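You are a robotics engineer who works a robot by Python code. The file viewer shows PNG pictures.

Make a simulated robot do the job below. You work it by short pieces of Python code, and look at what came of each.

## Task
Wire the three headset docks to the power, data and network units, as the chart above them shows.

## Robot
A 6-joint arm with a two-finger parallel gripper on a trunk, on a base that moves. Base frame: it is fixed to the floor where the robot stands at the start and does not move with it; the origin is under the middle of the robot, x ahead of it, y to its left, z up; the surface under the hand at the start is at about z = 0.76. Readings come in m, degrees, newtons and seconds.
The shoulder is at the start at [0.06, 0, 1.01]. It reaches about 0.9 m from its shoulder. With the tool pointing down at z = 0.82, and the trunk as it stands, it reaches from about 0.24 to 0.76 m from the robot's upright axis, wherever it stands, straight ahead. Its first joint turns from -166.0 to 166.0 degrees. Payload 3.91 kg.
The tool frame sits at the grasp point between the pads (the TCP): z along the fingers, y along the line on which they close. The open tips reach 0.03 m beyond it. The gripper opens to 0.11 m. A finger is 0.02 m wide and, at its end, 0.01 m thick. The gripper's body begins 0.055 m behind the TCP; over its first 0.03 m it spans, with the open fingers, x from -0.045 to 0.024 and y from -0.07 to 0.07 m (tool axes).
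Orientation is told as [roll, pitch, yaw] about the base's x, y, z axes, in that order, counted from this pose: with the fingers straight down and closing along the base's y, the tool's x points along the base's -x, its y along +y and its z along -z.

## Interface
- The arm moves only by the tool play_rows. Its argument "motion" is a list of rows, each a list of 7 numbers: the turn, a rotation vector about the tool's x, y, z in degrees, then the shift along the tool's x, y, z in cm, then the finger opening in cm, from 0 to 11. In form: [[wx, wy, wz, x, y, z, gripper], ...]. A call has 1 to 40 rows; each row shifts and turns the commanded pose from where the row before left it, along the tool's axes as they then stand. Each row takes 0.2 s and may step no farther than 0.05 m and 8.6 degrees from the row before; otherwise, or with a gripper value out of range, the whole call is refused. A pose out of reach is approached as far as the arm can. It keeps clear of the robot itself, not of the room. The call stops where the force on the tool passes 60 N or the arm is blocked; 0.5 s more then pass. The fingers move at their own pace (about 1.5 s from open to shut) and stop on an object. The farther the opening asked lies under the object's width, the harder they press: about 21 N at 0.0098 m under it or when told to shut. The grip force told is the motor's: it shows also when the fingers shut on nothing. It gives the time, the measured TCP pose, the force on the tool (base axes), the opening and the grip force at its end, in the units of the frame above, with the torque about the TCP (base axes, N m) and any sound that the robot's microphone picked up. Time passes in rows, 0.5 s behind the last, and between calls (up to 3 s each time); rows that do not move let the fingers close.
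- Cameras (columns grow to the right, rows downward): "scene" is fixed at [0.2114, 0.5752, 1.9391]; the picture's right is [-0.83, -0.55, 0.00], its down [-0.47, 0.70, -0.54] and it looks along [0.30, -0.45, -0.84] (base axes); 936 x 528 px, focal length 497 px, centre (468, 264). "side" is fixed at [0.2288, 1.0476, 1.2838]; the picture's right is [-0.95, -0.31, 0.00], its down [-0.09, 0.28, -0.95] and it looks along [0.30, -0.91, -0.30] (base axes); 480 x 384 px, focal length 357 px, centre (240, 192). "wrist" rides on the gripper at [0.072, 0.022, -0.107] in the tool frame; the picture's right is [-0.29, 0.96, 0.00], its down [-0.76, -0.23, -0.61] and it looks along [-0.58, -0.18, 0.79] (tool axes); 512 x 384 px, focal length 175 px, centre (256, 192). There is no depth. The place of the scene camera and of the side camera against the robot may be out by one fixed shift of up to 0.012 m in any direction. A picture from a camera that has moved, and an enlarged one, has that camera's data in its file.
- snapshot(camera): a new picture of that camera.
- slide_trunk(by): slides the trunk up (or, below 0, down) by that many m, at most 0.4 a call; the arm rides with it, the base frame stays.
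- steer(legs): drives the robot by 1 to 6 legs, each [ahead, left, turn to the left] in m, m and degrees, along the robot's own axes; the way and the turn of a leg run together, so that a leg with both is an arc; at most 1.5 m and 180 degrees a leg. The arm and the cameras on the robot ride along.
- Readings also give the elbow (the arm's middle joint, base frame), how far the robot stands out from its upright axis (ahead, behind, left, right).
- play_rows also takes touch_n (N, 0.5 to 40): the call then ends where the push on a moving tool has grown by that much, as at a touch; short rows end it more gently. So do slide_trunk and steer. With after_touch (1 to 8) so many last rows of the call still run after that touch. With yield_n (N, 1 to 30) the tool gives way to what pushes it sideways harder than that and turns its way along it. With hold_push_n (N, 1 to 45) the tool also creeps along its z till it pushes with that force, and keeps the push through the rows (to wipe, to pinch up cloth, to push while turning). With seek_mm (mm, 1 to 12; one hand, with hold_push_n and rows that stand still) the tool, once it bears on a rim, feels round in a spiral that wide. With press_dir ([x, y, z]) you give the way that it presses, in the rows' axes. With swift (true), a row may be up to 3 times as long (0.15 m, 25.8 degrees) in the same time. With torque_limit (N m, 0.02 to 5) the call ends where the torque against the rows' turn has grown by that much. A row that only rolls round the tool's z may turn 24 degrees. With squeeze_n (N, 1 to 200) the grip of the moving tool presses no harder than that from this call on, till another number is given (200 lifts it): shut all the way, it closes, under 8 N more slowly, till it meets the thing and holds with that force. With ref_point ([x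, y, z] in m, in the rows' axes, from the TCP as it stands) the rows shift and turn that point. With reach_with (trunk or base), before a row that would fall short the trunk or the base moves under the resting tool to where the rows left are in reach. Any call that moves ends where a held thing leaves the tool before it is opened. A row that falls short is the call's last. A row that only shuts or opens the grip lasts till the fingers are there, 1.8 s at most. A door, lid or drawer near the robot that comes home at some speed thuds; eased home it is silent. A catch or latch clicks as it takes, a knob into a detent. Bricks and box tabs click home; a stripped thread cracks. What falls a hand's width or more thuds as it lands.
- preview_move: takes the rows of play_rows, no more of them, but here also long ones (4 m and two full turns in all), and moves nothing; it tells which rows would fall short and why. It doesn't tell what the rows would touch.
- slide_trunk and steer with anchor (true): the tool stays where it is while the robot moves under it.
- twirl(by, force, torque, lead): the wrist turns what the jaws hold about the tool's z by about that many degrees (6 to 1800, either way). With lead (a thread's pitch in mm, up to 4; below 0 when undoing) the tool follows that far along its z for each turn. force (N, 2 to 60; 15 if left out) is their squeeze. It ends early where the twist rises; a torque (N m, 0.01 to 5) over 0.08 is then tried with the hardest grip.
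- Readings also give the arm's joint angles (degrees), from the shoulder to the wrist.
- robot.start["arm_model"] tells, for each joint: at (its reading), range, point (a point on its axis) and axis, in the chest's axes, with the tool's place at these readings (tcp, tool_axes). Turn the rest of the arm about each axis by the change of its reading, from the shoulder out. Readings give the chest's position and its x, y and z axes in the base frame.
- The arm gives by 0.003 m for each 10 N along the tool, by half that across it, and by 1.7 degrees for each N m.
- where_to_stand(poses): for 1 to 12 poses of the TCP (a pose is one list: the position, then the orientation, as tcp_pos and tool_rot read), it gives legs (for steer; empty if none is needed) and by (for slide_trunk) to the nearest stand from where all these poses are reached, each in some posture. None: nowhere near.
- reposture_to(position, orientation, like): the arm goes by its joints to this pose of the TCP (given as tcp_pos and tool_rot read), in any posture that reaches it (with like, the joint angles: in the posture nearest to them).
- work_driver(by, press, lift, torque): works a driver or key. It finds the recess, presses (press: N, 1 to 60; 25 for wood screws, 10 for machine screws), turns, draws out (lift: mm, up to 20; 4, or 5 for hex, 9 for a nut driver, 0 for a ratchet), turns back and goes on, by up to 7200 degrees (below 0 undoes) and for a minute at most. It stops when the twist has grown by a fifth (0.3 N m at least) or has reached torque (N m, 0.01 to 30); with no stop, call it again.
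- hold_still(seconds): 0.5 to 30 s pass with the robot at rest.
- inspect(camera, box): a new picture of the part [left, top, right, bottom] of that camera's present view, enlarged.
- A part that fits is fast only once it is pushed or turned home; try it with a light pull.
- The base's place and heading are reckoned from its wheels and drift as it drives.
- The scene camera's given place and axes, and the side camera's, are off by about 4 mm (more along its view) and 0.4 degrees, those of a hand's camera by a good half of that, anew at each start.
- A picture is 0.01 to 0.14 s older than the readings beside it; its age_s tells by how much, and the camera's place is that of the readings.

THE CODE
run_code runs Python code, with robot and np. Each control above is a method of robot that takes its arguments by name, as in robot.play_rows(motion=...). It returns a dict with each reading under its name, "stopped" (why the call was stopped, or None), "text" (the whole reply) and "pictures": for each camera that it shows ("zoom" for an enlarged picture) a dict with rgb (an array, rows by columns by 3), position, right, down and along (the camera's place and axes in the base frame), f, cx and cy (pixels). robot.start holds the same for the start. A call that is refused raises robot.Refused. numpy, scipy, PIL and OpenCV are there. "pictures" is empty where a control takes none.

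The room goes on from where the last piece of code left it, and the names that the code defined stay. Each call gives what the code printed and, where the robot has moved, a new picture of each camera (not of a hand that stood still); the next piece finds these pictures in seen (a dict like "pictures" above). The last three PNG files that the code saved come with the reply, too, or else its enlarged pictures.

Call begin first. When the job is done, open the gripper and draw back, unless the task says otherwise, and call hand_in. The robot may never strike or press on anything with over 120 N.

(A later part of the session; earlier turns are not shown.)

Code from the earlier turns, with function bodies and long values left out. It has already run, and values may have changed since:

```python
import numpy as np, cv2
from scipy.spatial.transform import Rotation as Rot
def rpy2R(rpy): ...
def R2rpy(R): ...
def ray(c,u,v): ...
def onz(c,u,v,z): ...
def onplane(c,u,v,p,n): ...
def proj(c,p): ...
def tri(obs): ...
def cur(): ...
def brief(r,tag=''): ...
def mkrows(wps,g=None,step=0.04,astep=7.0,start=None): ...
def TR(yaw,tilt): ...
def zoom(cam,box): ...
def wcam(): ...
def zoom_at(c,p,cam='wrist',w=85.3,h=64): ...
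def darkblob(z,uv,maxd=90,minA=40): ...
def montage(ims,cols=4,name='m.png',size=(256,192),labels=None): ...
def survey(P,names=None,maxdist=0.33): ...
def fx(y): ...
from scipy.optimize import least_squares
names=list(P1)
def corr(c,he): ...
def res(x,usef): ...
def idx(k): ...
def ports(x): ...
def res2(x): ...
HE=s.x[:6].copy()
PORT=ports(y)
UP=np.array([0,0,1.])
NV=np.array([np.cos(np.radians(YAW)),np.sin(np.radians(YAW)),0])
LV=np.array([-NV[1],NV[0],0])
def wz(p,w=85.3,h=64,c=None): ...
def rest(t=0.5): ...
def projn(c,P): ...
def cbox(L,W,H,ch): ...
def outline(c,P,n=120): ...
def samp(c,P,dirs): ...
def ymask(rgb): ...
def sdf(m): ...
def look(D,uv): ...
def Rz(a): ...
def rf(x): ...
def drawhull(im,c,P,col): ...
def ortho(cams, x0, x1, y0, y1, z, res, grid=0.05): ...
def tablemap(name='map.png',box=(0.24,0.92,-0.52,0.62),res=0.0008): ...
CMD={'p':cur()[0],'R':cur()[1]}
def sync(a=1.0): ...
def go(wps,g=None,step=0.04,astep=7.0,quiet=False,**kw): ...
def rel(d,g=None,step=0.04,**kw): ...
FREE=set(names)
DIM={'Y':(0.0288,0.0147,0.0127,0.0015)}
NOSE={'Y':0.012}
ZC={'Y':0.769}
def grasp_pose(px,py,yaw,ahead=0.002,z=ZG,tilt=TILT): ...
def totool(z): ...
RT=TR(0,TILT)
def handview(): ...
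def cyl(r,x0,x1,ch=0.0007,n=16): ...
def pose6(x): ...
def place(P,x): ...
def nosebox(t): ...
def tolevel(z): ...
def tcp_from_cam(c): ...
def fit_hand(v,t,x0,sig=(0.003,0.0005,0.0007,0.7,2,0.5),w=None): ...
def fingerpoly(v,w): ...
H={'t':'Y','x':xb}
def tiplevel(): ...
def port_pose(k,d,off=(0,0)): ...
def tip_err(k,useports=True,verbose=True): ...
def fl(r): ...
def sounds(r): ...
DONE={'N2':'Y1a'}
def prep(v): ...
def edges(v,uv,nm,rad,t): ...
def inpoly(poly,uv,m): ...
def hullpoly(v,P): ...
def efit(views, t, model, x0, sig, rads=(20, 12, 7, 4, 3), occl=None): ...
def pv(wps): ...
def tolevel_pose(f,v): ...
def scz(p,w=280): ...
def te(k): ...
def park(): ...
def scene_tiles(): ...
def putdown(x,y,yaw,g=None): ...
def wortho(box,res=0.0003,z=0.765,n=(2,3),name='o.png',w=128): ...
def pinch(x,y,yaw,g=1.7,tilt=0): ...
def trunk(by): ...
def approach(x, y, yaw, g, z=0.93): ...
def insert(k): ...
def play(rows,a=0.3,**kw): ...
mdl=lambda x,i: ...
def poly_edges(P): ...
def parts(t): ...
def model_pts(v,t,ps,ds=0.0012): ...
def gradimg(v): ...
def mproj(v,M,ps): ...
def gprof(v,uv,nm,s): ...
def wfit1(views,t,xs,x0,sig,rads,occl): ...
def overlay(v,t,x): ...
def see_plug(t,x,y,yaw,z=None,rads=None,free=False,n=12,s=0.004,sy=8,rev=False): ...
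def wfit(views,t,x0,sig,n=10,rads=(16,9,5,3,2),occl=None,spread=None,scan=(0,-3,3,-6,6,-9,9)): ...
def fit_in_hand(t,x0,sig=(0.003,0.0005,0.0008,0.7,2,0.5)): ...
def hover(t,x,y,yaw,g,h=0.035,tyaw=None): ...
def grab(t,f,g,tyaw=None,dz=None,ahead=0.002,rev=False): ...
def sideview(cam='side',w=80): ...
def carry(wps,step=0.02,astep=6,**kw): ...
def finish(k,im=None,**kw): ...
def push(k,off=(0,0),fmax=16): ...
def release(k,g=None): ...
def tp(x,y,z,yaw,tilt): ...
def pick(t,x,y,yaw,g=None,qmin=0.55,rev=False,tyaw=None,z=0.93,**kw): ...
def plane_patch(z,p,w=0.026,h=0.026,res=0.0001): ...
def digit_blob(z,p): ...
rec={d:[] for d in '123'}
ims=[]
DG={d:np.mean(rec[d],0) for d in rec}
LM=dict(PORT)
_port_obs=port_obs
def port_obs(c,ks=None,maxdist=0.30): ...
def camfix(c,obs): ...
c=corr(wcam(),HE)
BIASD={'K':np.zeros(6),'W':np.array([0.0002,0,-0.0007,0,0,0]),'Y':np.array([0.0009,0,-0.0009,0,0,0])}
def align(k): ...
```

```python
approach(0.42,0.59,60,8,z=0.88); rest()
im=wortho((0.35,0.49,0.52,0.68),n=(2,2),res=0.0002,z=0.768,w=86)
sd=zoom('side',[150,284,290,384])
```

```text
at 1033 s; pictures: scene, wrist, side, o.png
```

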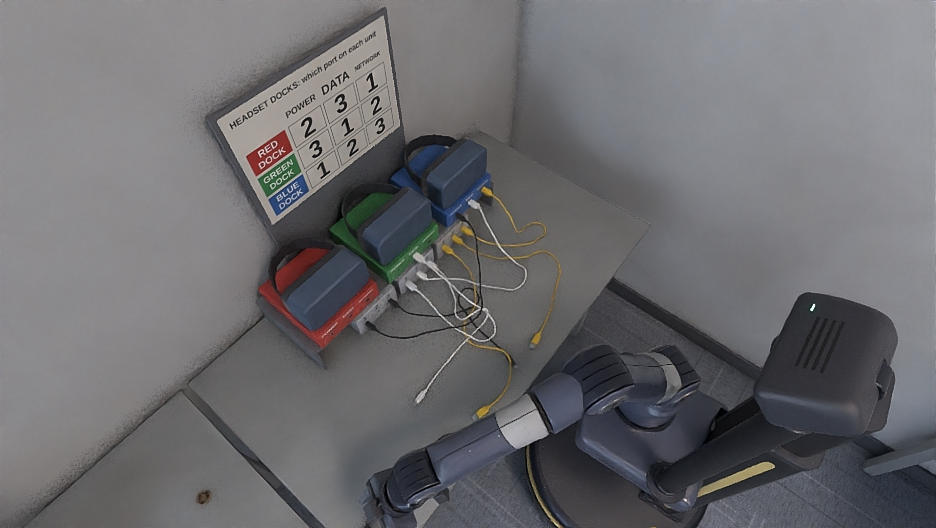

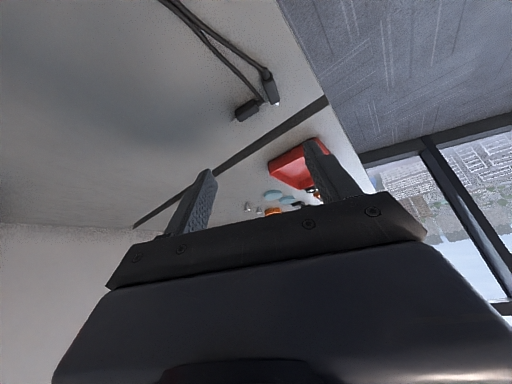

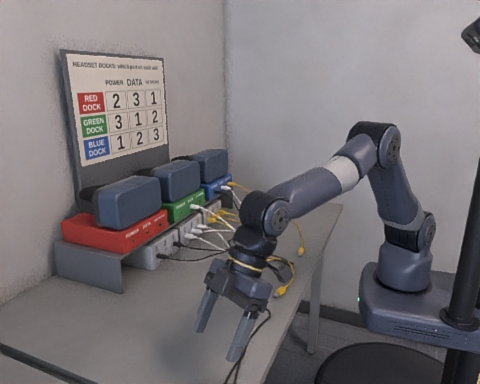

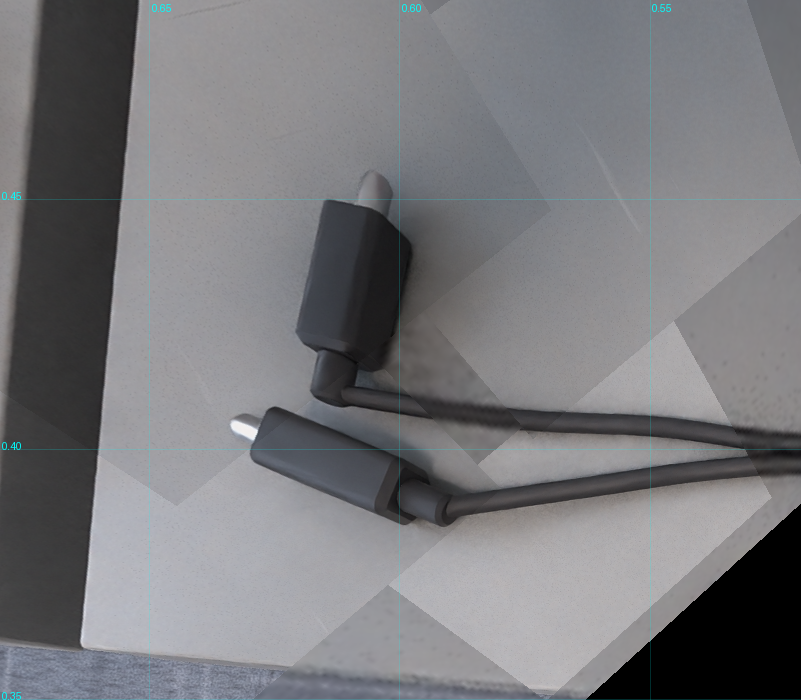

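```python
if pick('K',0.434,0.609,-9,z=0.86,g=2.3):
    carry([(0.44,0.60,0.83,0),(0.56,0.50,0.93,10),(0.66,0.40,0.94,5),(0.655,0.27,0.88,-5),(0.65,0.217,0.835,-5.2)],step=0.015)
    im=align('P2'); print(finish('P2',im))
    if 'P2' in DONE: park(); T=tablemap()
```

```text
seen [  0.4326   0.6086   0.768   -1.5892  -0.7816 -12.2067] q 0.79 joints [-67.5, 73.5, 0.0, 10.8, -29.2, 88.2, 75.6]
low [ 0.0148 -0.0011 -0.0391 -1.7712 -0.8512  0.1083] 0.76
down [ 0.0117  0.0026 -0.0229 -1.9877 -0.4738 -0.1609] 0.72 F [0.5, 0.3, 2.0] z 0.7915
closed 0.011 20.7 [-1.3, 0.9, 2.7]
in hand [ 0.0116  0.0004 -0.0228 -0.1481 -0.3991  0.3961] 0.6
 t 1051.5 p [0.6402, 0.219, 0.8554] rot [0.1, -29.9, -5.2] F [0.0, 0.8, 0.0] w 0.011 gf 21.0 stop None
  joints [-25.3, 41.1, 0.0, 66.5, -19.8, 47.7, 40.6] []
in hand [ 0.0119  0.0004 -0.023  -0.2864 -0.8938  0.8233] 0.74 change [ 0.4  0.  -0.2] [-0.1 -0.5  0.4]
 at [-14.4   1.3  -1.3] 1
 at [-5.6  0.2  0.5] 1 [0. 0. 0.]
 at [-4.4  0.3  0.5] 2 [-0.1 -0.8  0.2]
 at [-1.4 -0.2 -0.7] 1 [-0.4 -0.3  0.2]
 at [-2.  -0.8 -0.4] 2 [-0.   0.4 -1.6]
 at [-0.3  0.5  0.3] 2 [-0.1 -0.  -0.3]
 at [0.9 0.4 0.5] 2 [-1.9 -0.6 -0.2]
 at [0.9 0.4 0.5] 2 [-2.1  2.5 -0.2]
 at [1.7 0.3 0.5] 2 [-3.2  3.3  1. ]
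 at [3.1 0.4 0.4] 3 [-5.4  4.   1.9]
   [4.5 0.4 0.4] [-8.4  4.5  1.7] []
   [5.1 0.4 0.4] [-9.9  5.1  1.9] []
   [8.6 0.4 0.4] [-8.   5.4  1. ] ['heard: snap']
   [9.4 0.4 0.3] [-10.4   4.1   1. ] []
   [9.1 0.3 0.3] [-15.5   4.1   2.3] []
   [9.1 0.3 0.3] [-18.4   2.2   1.9] []
depth 9.1 of 9.0 snap True
pull [2.8 3.  1.6] depth [9.1 0.3 0.4] []
True
at 1077 s; pictures: scene, wrist, side, pick.png, ins.png, map.png
```

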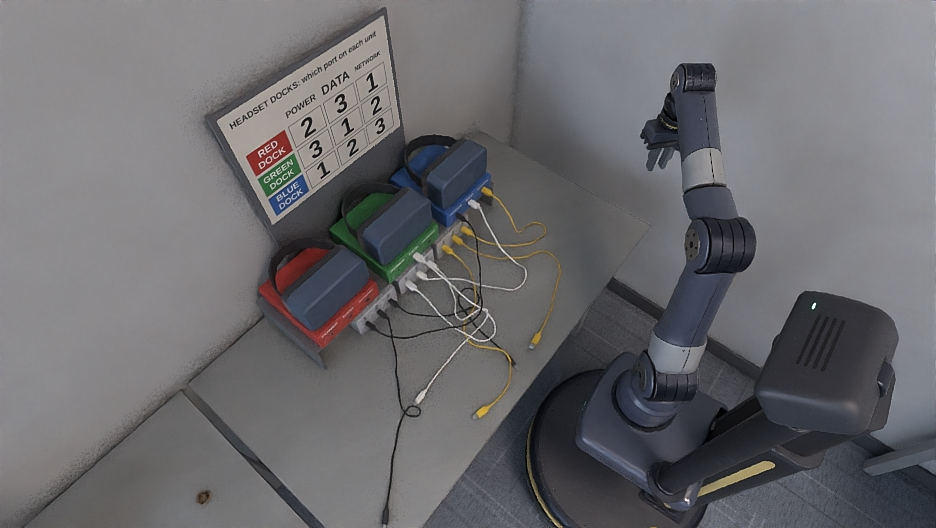

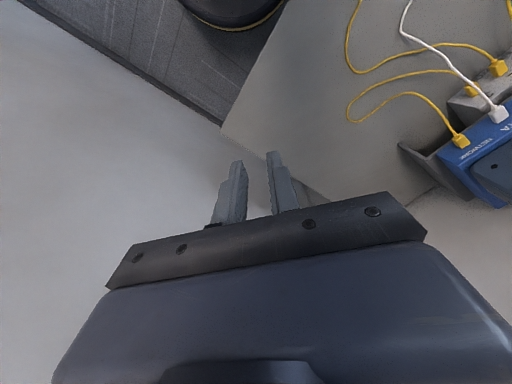

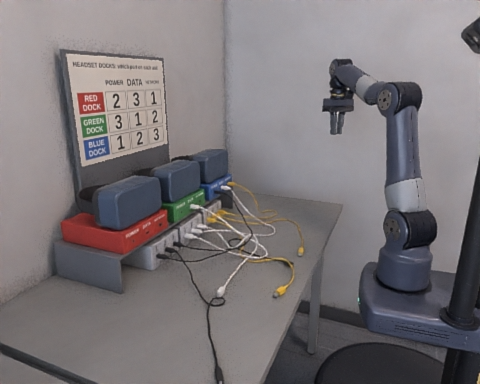

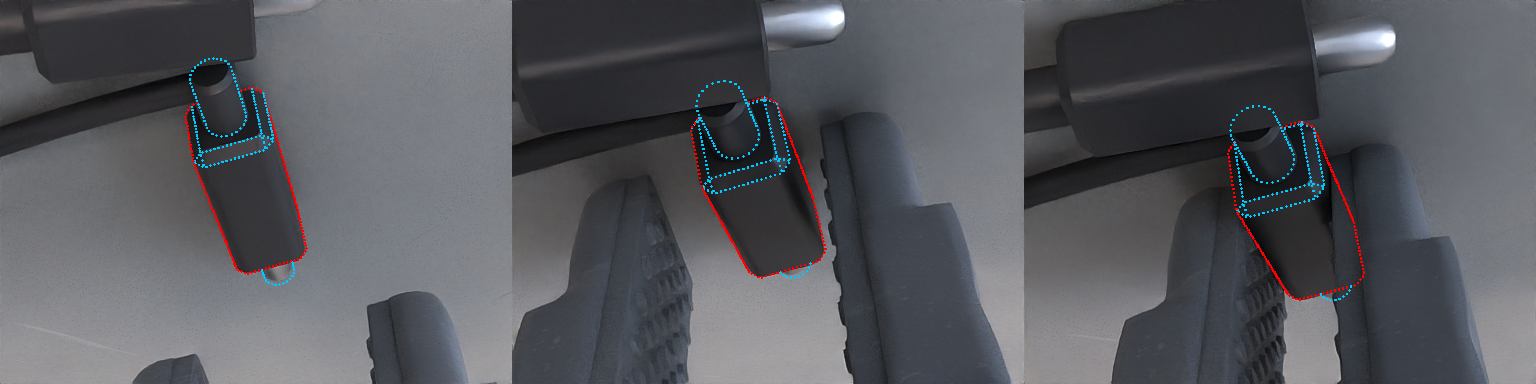

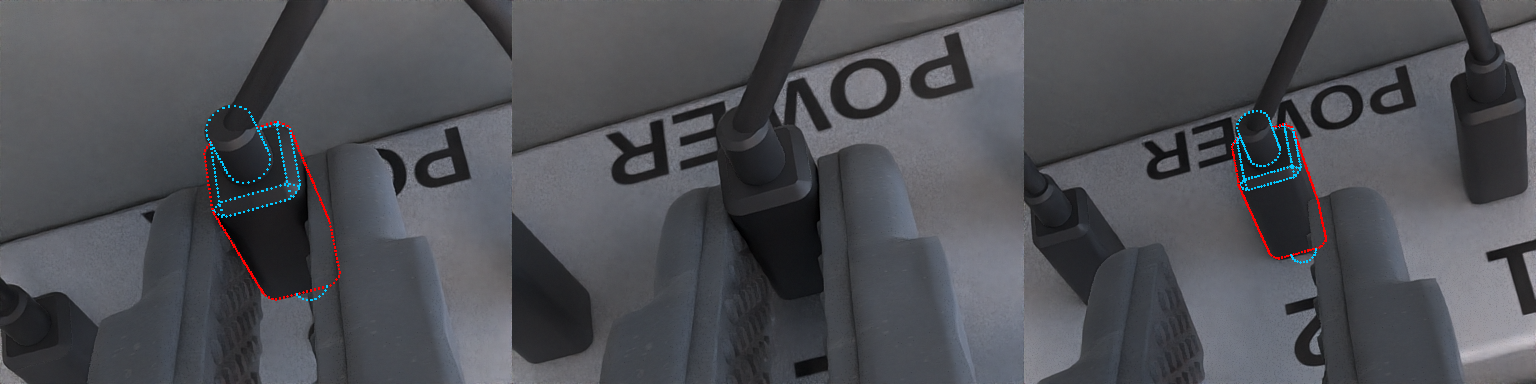

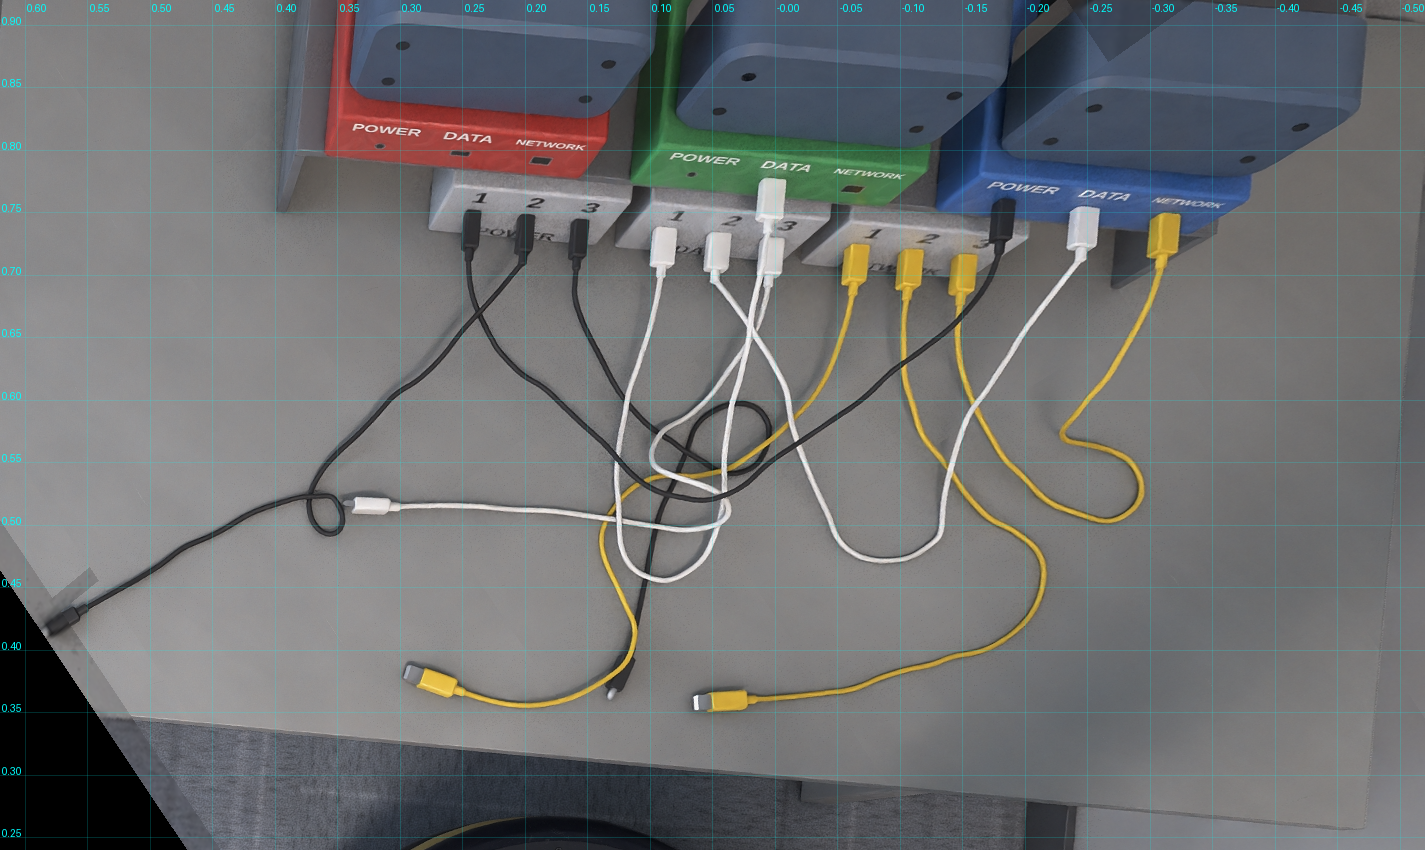

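```python
if pick('Y',0.36,0.037,90):
    carry([(0.365,0.035,0.84,85),(0.43,0.01,0.93,45),(0.54,0.0,0.95,10),(0.63,0.01,0.915,-5.2)],step=0.015)
    im=align('GN'); print(finish('GN',im))
    if 'GN' in DONE: park(); T=tablemap()
```

```text
seen [ 0.3584  0.0407  0.7699  0.2912 -0.0312 93.7873] q 0.83 joints [14.5, 14.1, 0.0, 112.9, 32.0, 65.3, -121.5]
low [ 0.0121  0.0006 -0.0372 -0.7159  0.5196 -0.3843] 0.84
down [ 0.0106  0.0007 -0.021  -1.1101  0.416  -0.3927] 0.8 F [-0.1, 0.4, 1.3] z 0.7913
closed 0.0142 21.5 [-1.2, 0.1, -0.2]
in hand [ 0.0116  0.0007 -0.0212 -0.1786  0.5197 -0.0169] 0.72
 t 1094.5 p [0.617, 0.0088, 0.9378] rot [0.1, -30.0, -5.2] F [-0.2, -0.4, -0.3] w 0.0142 gf 21.1 stop None
  joints [-2.3, 25.8, 0.0, 75.6, -5.0, 48.9, 9.9] []
in hand [ 0.011   0.0008 -0.0209 -0.2639  0.4406  0.148 ] 0.73 change [-0.6  0.   0.3] [-0.1 -0.1  0.2]
 at [-15.9  -0.1  -1.1] 6
 at [-4.   0.6  0.3] 7 [0. 0. 0.]
 at [-3.4 -0.3 -1.5] 7 [ 0.3 -0.3 -0.9]
 at [-3.4 -0.5 -0.4] 7 [-0.1  0.5 -0.6]
 at [-2.1  0.1 -0. ] 7 [ 0.2  0.6 -0.7]
 at [-0.2 -0.8 -0.3] 8 [-0.6  0.  -0.3]
 at [ 0.9 -0.3  0.3] 7 [-0.3  0.2 -0.8]
 at [ 1.8 -0.1  0.3] 8 [-1.1  0.6 -1.1]
 at [ 3.  -0.1  0.3] 8 [-4.7 -0.6 -0.6]
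   [5.4 0.3 0.3] [-4.2 -0.5 -1.6] []
   [6.3 0.2 0.3] [-5.7  1.  -1. ] []
   [7.6 0.1 0.3] [-8.9  0.2 -2.3] []
   [9.9 0.2 0.3] [-7.7  0.2 -0.7] []
   [10.5  0.1  0.3] [-8.4 -1.2 -1.8] ['heard: snap']
   [12.   0.2  0.2] [-9.   0.4 -0.9] []
   [12.   0.2  0.2] [-14.9  -0.7   0.1] []
   [12.   0.2  0.2] [-21.1  -0.9  -0.9] []
depth 12.0 of 12.0 snap True
pull [ 5.2 -0.6  0.8] depth [12.   0.3  0.3] []
True
at 1118 s; pictures: scene, wrist, side, pick.png, ins.png, map.png
```

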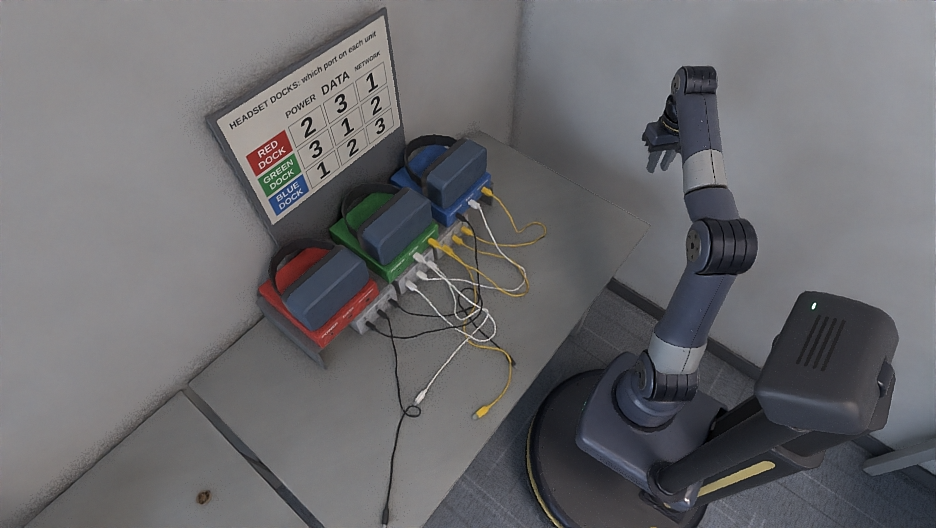

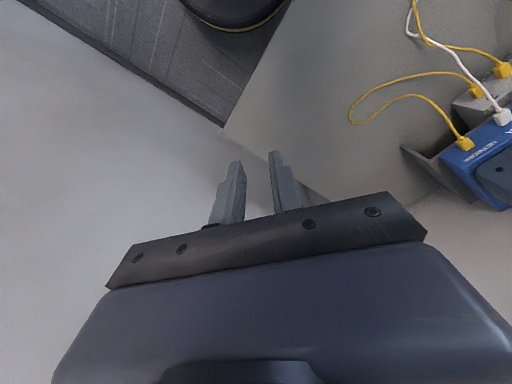

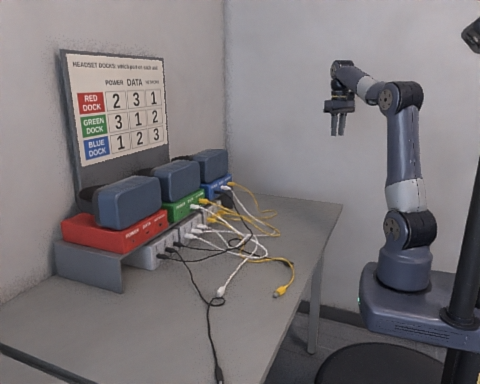

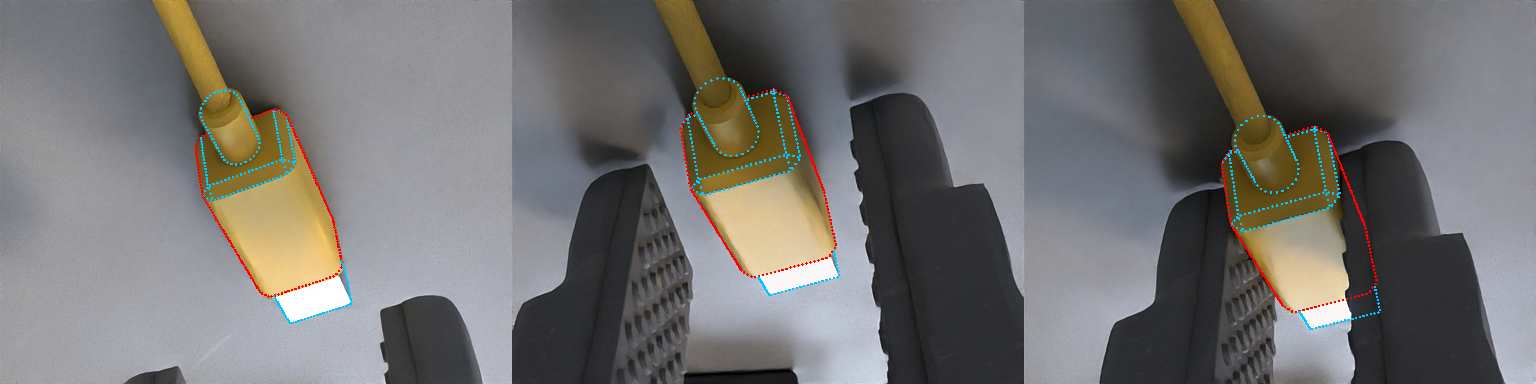

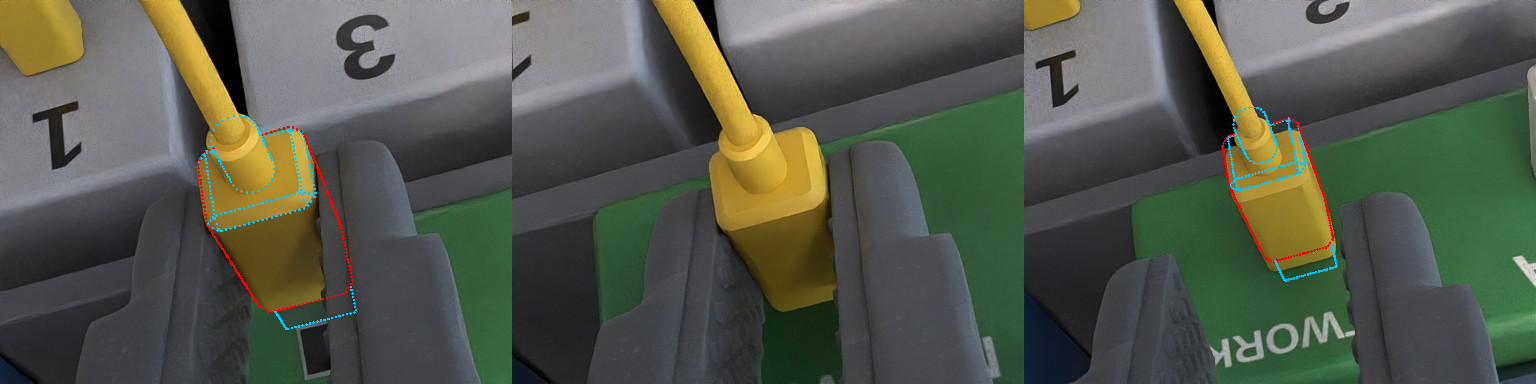

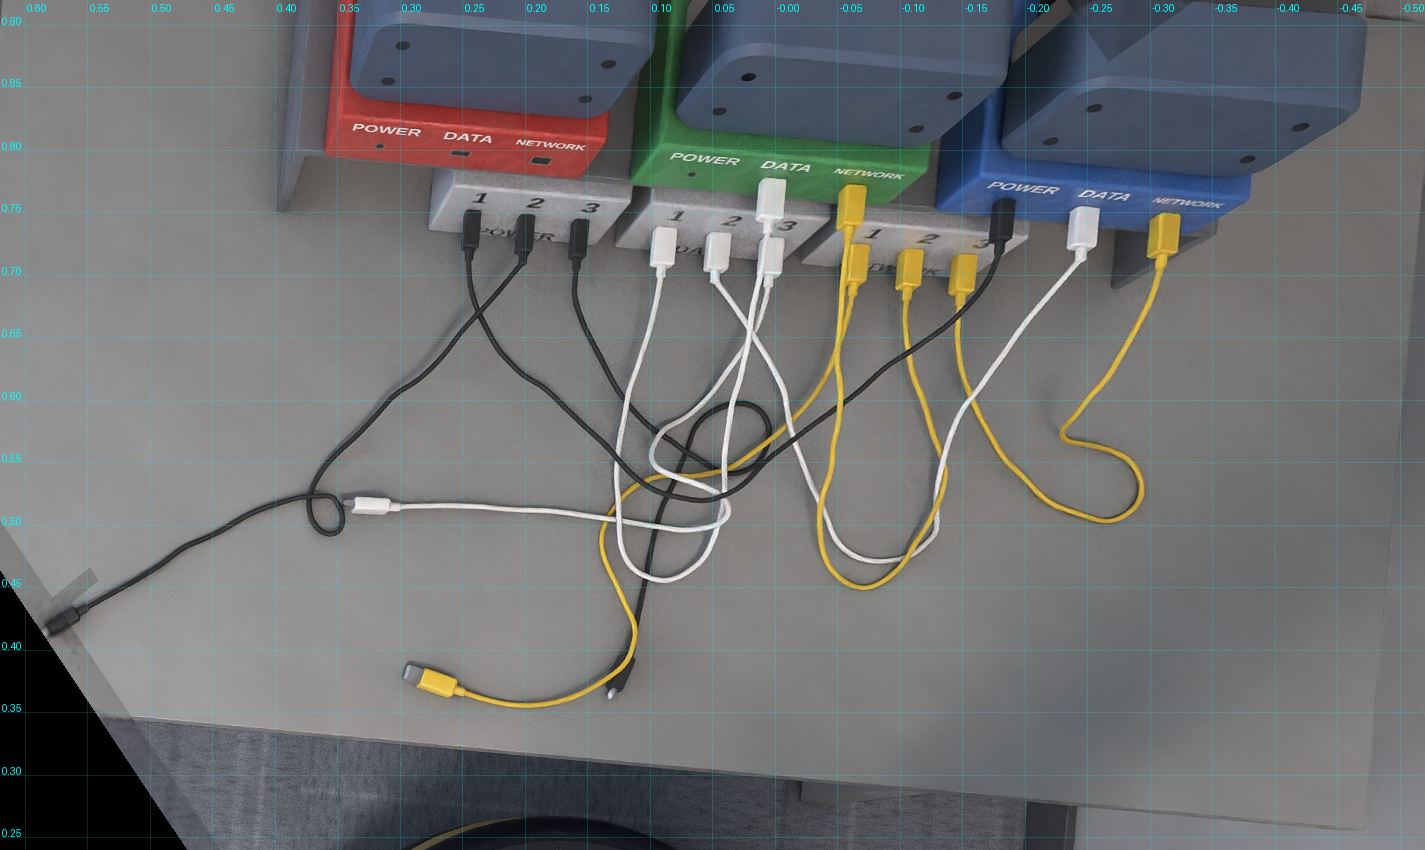

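```python
T=tablemap()
print(DIM,NOSE,ZC,DONE)
```

```text
{'Y': (0.0288, 0.0147, 0.0127, 0.0015), 'K': (0.028, 0.012, 0.0123, 0.0014), 'W': (0.0283, 0.0168, 0.0094, 0.0013)} {'Y': 0.012, 'K': 0.009, 'W': 0.009} {'Y': 0.769, 'K': 0.7683, 'W': 0.7663} {'N2': 'Y1a', 'P3': 'K3a', 'N1': 'Y', 'D3': 'W', 'D1': 'W', 'N3': 'Y', 'BN': 'Y', 'D2': 'W', 'BD': 'W', 'GD': 'W', 'P1': 'K', 'BP': 'K', 'P2': 'K', 'GN': 'Y'}
at 1118 s; pictures: map.png
```

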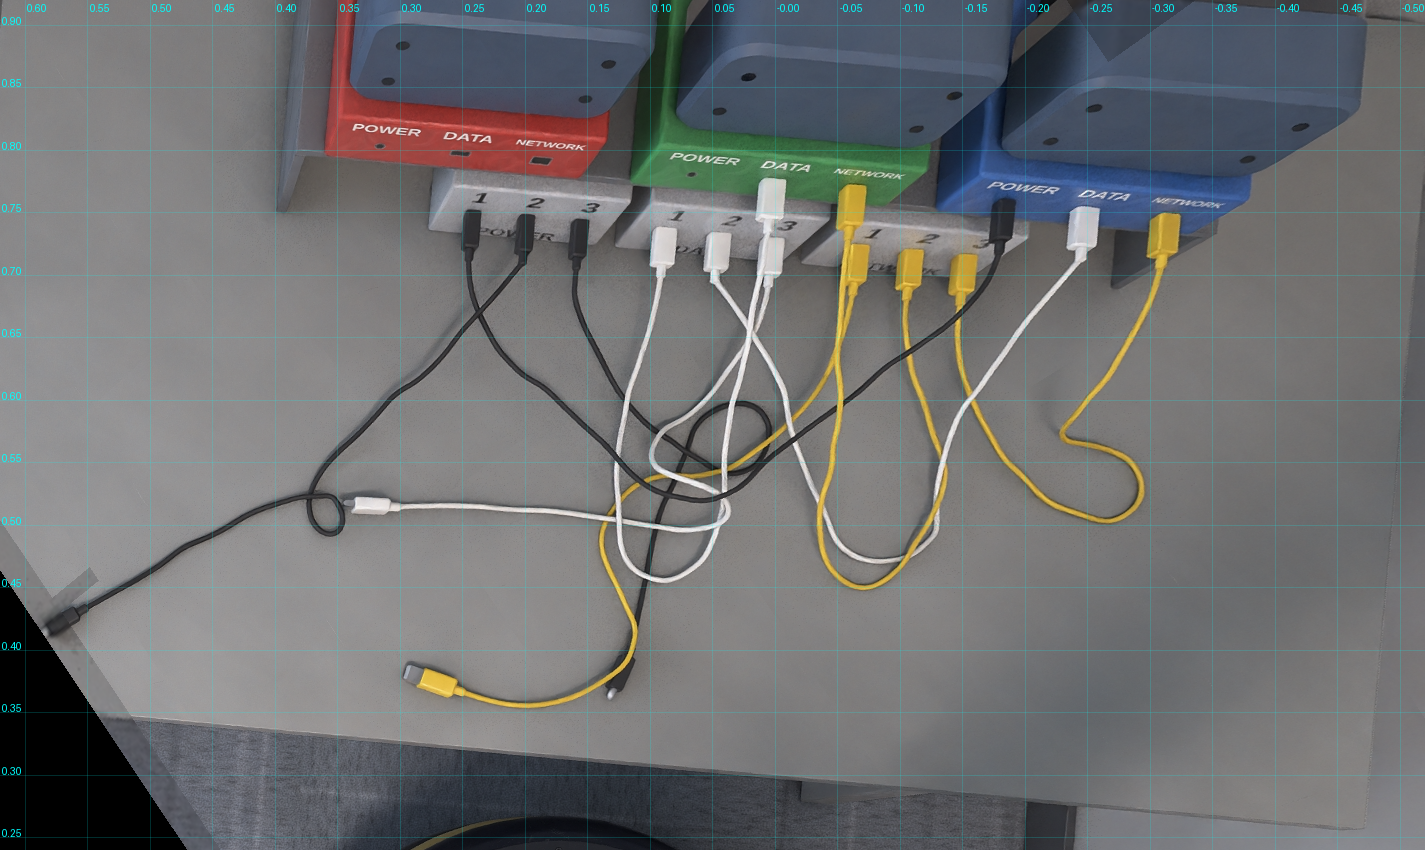

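```python
print(approach(0.515,0.323,90,2.8,z=0.90))
p,R=grasp_pose(0.515,0.323,90,z=0.7915)
go([(p+[0,0,0.04],R)],g=2.8); rest()
c=corr(wcam(),HE); v=corr(zoom_at(c,[0.515,0.323,0.768]),HE)
ims=[v['rgb']]
for roll in (90,-90,0):
    f,q=wfit([v],'W',[0.515,0.323,0.770 if roll else 0.7663,roll,0,90],[0.006,0.006,0.002,10,5,10],n=12,spread=[0.004,0.004,0.0006,3,2,4])
    print(roll,f,q); ims.append(overlay(v,'W',f))
montage(ims,cols=2,size=(512,384),name='m.png')
```

```text
True
 t 1123.4 p [0.5161, 0.3132, 0.8282] rot [0.3, -29.8, 89.8] F [-0.1, 0.3, 0.1] w 0.0276 gf 0.0 stop None
90 [ 0.5136  0.3216  0.7729 90.128   0.8919 87.6294] 0.7180449700890321
-90 [  0.5136   0.3216   0.7729 -89.872    0.8919  87.6294] 0.71804497074105
0 [ 0.5178  0.3322  0.7677 -1.0094 -3.4026 85.238 ] 0.33012140244201915
at 1124 s; pictures: scene, wrist, side, m.png
```

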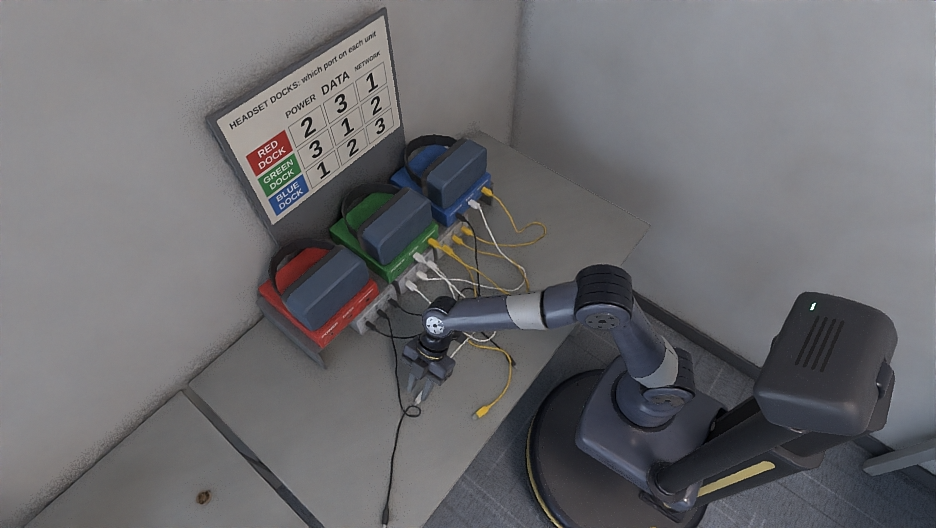

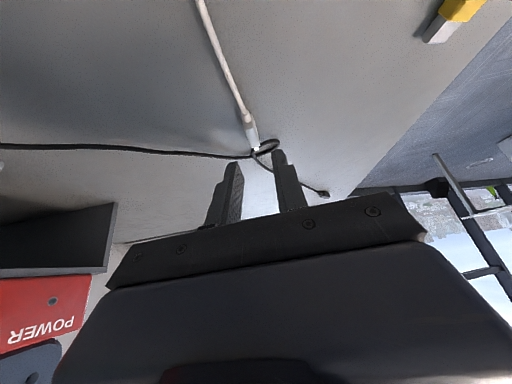

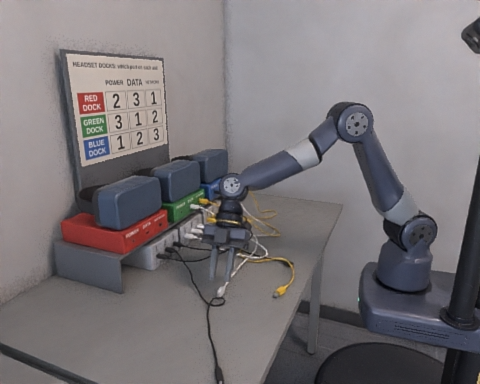

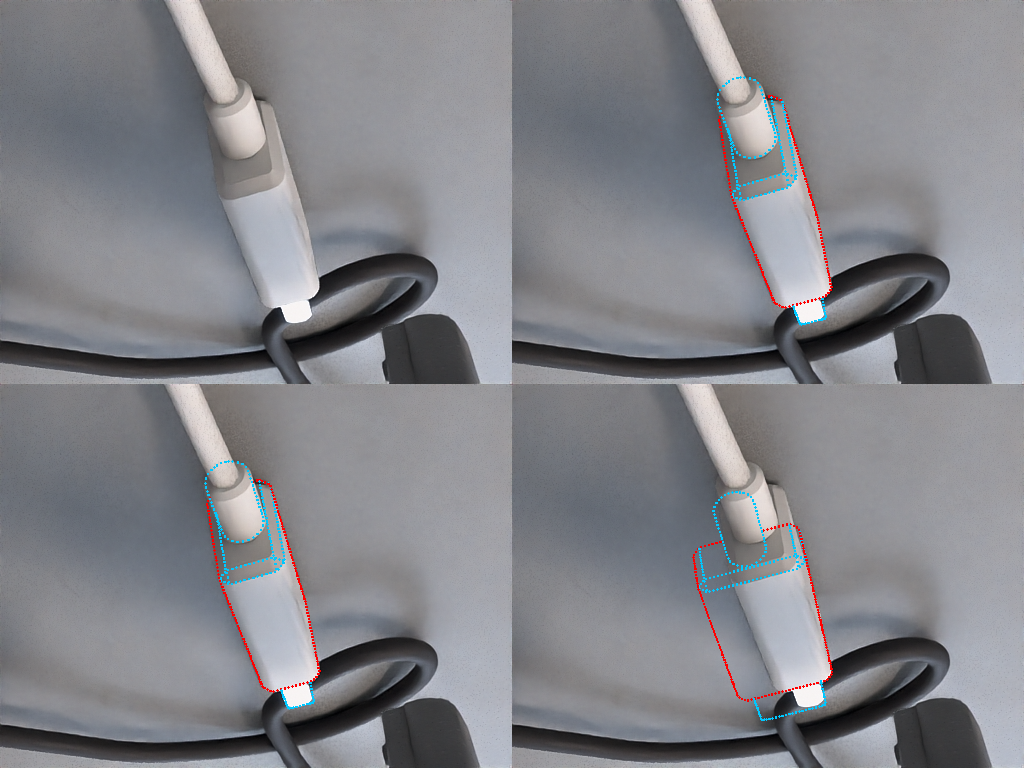

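```python
def seeS(x,y,yaw,z=0.770,s=0.003):
    c=corr(wcam(),HE); v=corr(zoom_at(c,[x,y,z]),HE)
    f,q=wfit([v],'W',[x,y,z,90,0,yaw],[s*1.5,s*1.5,0.0006,4,2,6],n=8,spread=[s,s,0.0002,1,0.5,2])
    return f,q,v
f,q,v=seeS(0.5136,0.324,87.6); print(f,q)
yaw=f[5]
p,R=grasp_pose(f[0],f[1],yaw,z=0.7975)
go([(p+[0,0,0.016],R)],g=2.2,step=0.012); rest()
f2,q,v=seeS(f[0],f[1],f[5],s=0.002); l=tolevel_pose(f2,v); print(f2,q,l); ims=[overlay(v,'W',f2)]
Rl=CMD['R']@RT.T; d=Rl@np.array([l[0]-0.0125,l[1]-0.0004,0]); print(d)
tgt=CMD['p']+d; tgt[2]=p[2]
go([(np.r_[tgt[:2],p[2]+0.014],R),(tgt,R)],step=0.004,touch_n=3); rest()
f3,q,v=seeS(f2[0],f2[1],f2[5],s=0.002); l=tolevel_pose(f3,v); print(f3,q,l); ims.append(overlay(v,'W',f3))
r=play([[0,0,0,0,0,0,0]],squeeze_n=200); r=rest(); brief(r)
x,q,v=fit_in_hand('W',[l[0],0.0004,l[2],90,0,0]); print(x,q); ims.append(overlay(v,'W',x)); H.update(t='W',x=x,ref=v,q=q)
montage(ims,cols=3,size=(512,384),name='pick.png')
```

```text
[ 0.514   0.3249  0.7702 91.0045 -0.5273 87.697 ] 0.7406437153896809
 t 1124.6 p [0.5136, 0.3116, 0.8122] rot [-0.2, -30.0, 87.7] F [-0.5, 0.2, 0.3] w 0.0219 gf 0.0 stop None
[ 0.5142  0.3255  0.7706 91.2866 -0.2598 88.5896] 0.6838185611741378 [ 0.0126  0.0013 -0.0421 91.3806 -0.1313  0.8702]
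[-0.0009  0.0001 -0.    ]
 t 1126.5 p [0.5116, 0.3131, 0.7975] rot [-0.2, -30.0, 87.7] F [-0.9, 0.6, 0.5] w 0.0219 gf 0.0 stop None
[ 0.5141  0.3221  0.7703 90.4845 -0.879  87.0954] 0.5868210197557521 [ 0.0105 -0.001  -0.0271 90.5151 -0.7643 -0.5464]
 t 1128.3 p [0.5127, 0.3122, 0.7983] rot [-0.2, -30.0, 87.7] F [0.2, 0.3, 0.3] w 0.0091 gf 21.3 stop None
[ 0.0105  0.0007 -0.0267 90.0258 -0.8642  0.0369] 0.6093535951141651
at 1128 s; pictures: scene, wrist, side, pick.png
```

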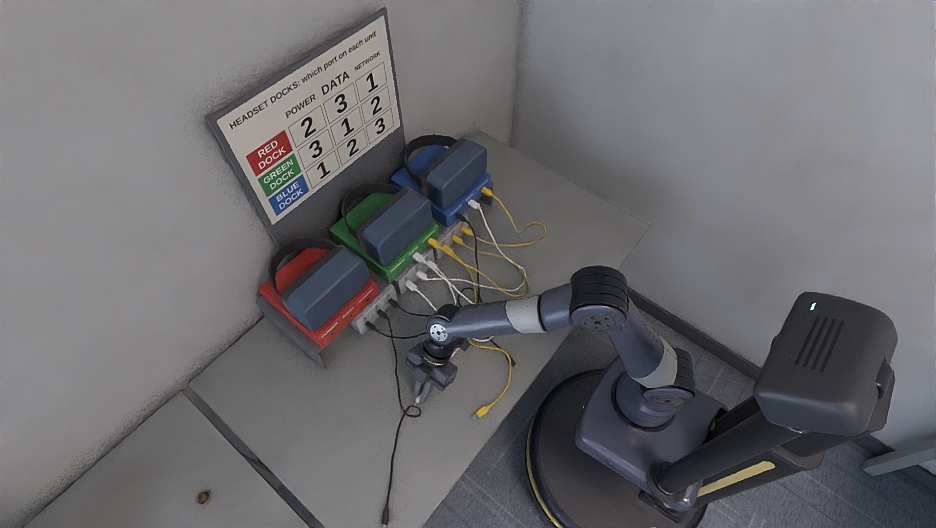

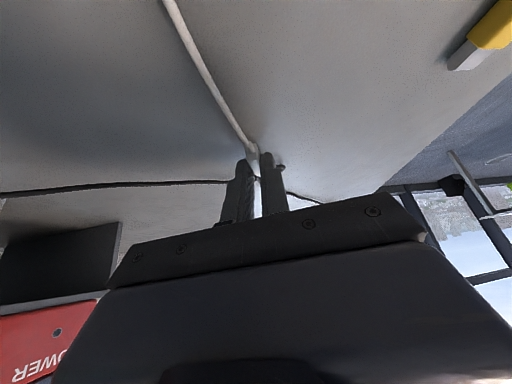

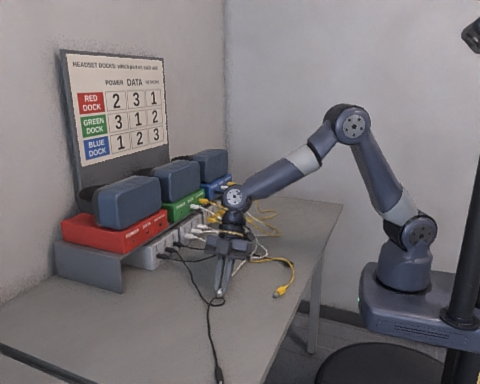

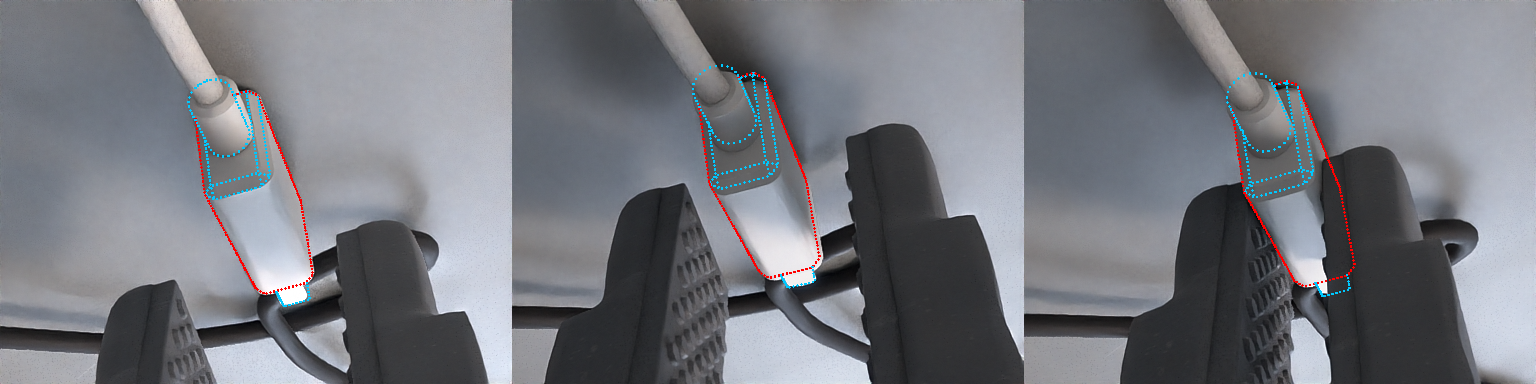

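```python
def rolled(x,y,z,yaw,roll):
    Rl=Rz(yaw)@Rot.from_euler('x',roll,degrees=True).as_matrix()
    return np.array([x,y,z])-Rl@np.array(H['x'][:3]), Rl@RT
for ro in (38,-38):
    print(ro,pv([rolled(0.514,0.322,0.80,88,0),rolled(0.478,0.308,0.80,96,0),rolled(0.478,0.308,0.80,96,ro),rolled(0.478,0.308,0.775,96,ro)]))
W=[rolled(0.514,0.318,0.795,88,0),rolled(0.478,0.308,0.80,96,0),rolled(0.478,0.308,0.80,96,38)]
if 'every row is in reach' in pv(W):
    go(W,step=0.01,astep=5,touch_n=5); rest()
    x,q,v=fit_in_hand('W',H['x']); print(x,q); overlay(v,'W',x).save('m.png')
```

```text
38 every row is in reach
-38 every row is in reach
 t 1132.8 p [0.4971, 0.2983, 0.8208] rot [42.2, -23.2, 76.6] F [0.9, 0.1, 0.5] w 0.0091 gf 20.8 stop None
[ 0.0108  0.0008 -0.0264 89.9487  0.2289  0.1304] 0.6572504683072188
at 1133 s; pictures: scene, wrist, side, m.png
```

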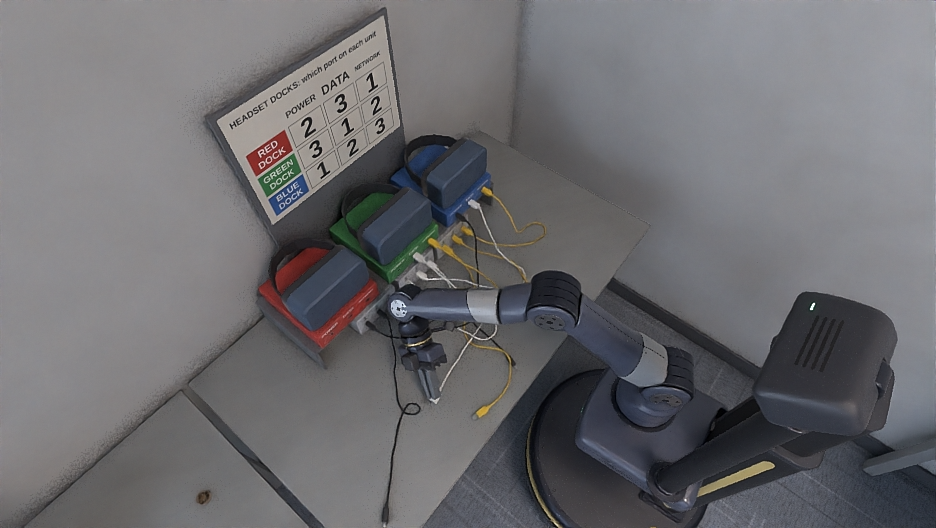

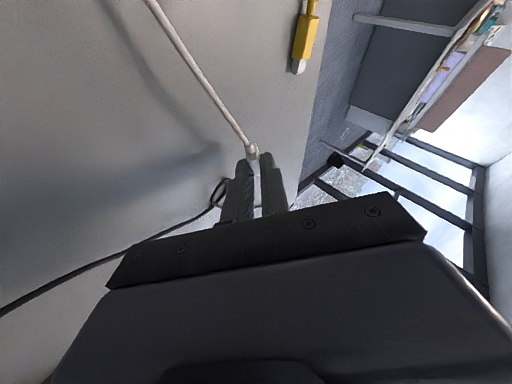

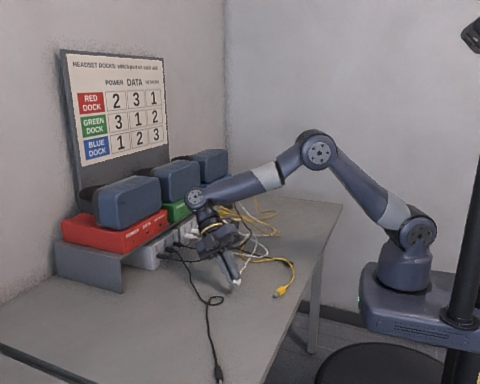

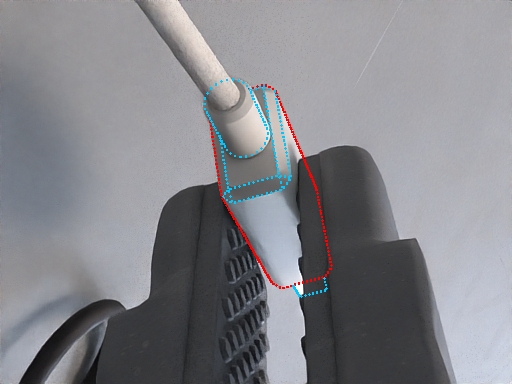

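```python
go([rolled(0.478,0.308,0.7765,96,38)],step=0.004,touch_n=3); rest()
ims=[handview()['rgb']]
play([[0,0,0,0,0,0,1.7]]); rest(); ims.append(handview()['rgb'])
go([(CMD['p']-0.025*CMD['R'][:,2],CMD['R'])],step=0.005); rest(); ims.append(wz([0.48,0.308,0.768])['rgb'])
rel([0,0,0.04],quiet=True)
p,R=grasp_pose(0.48,0.308,96,z=0.85); go([(p,R)],g=3.0); rest(); ims.append(wz([0.48,0.308,0.768])['rgb'])
montage(ims,cols=2,size=(512,384),name='m.png')
```

```text
t 1135.0 p [0.4956, 0.2976, 0.7973] rot [42.2, -23.2, 76.2] F [-0.2, 0.4, -0.2] w 0.0091 gf 20.8 stop None
 t 1138.3 p [0.5109, 0.2861, 0.815] rot [42.0, -23.3, 76.4] F [0.6, 0.6, 0.8] w 0.0166 gf 0.1 stop None
 t 1141.1 p [0.4807, 0.2943, 0.8504] rot [0.0, -29.9, 96.2] F [-0.3, -0.7, -0.7] w 0.0299 gf 0.1 stop None
at 1142 s; pictures: scene, wrist, side, m.png
```

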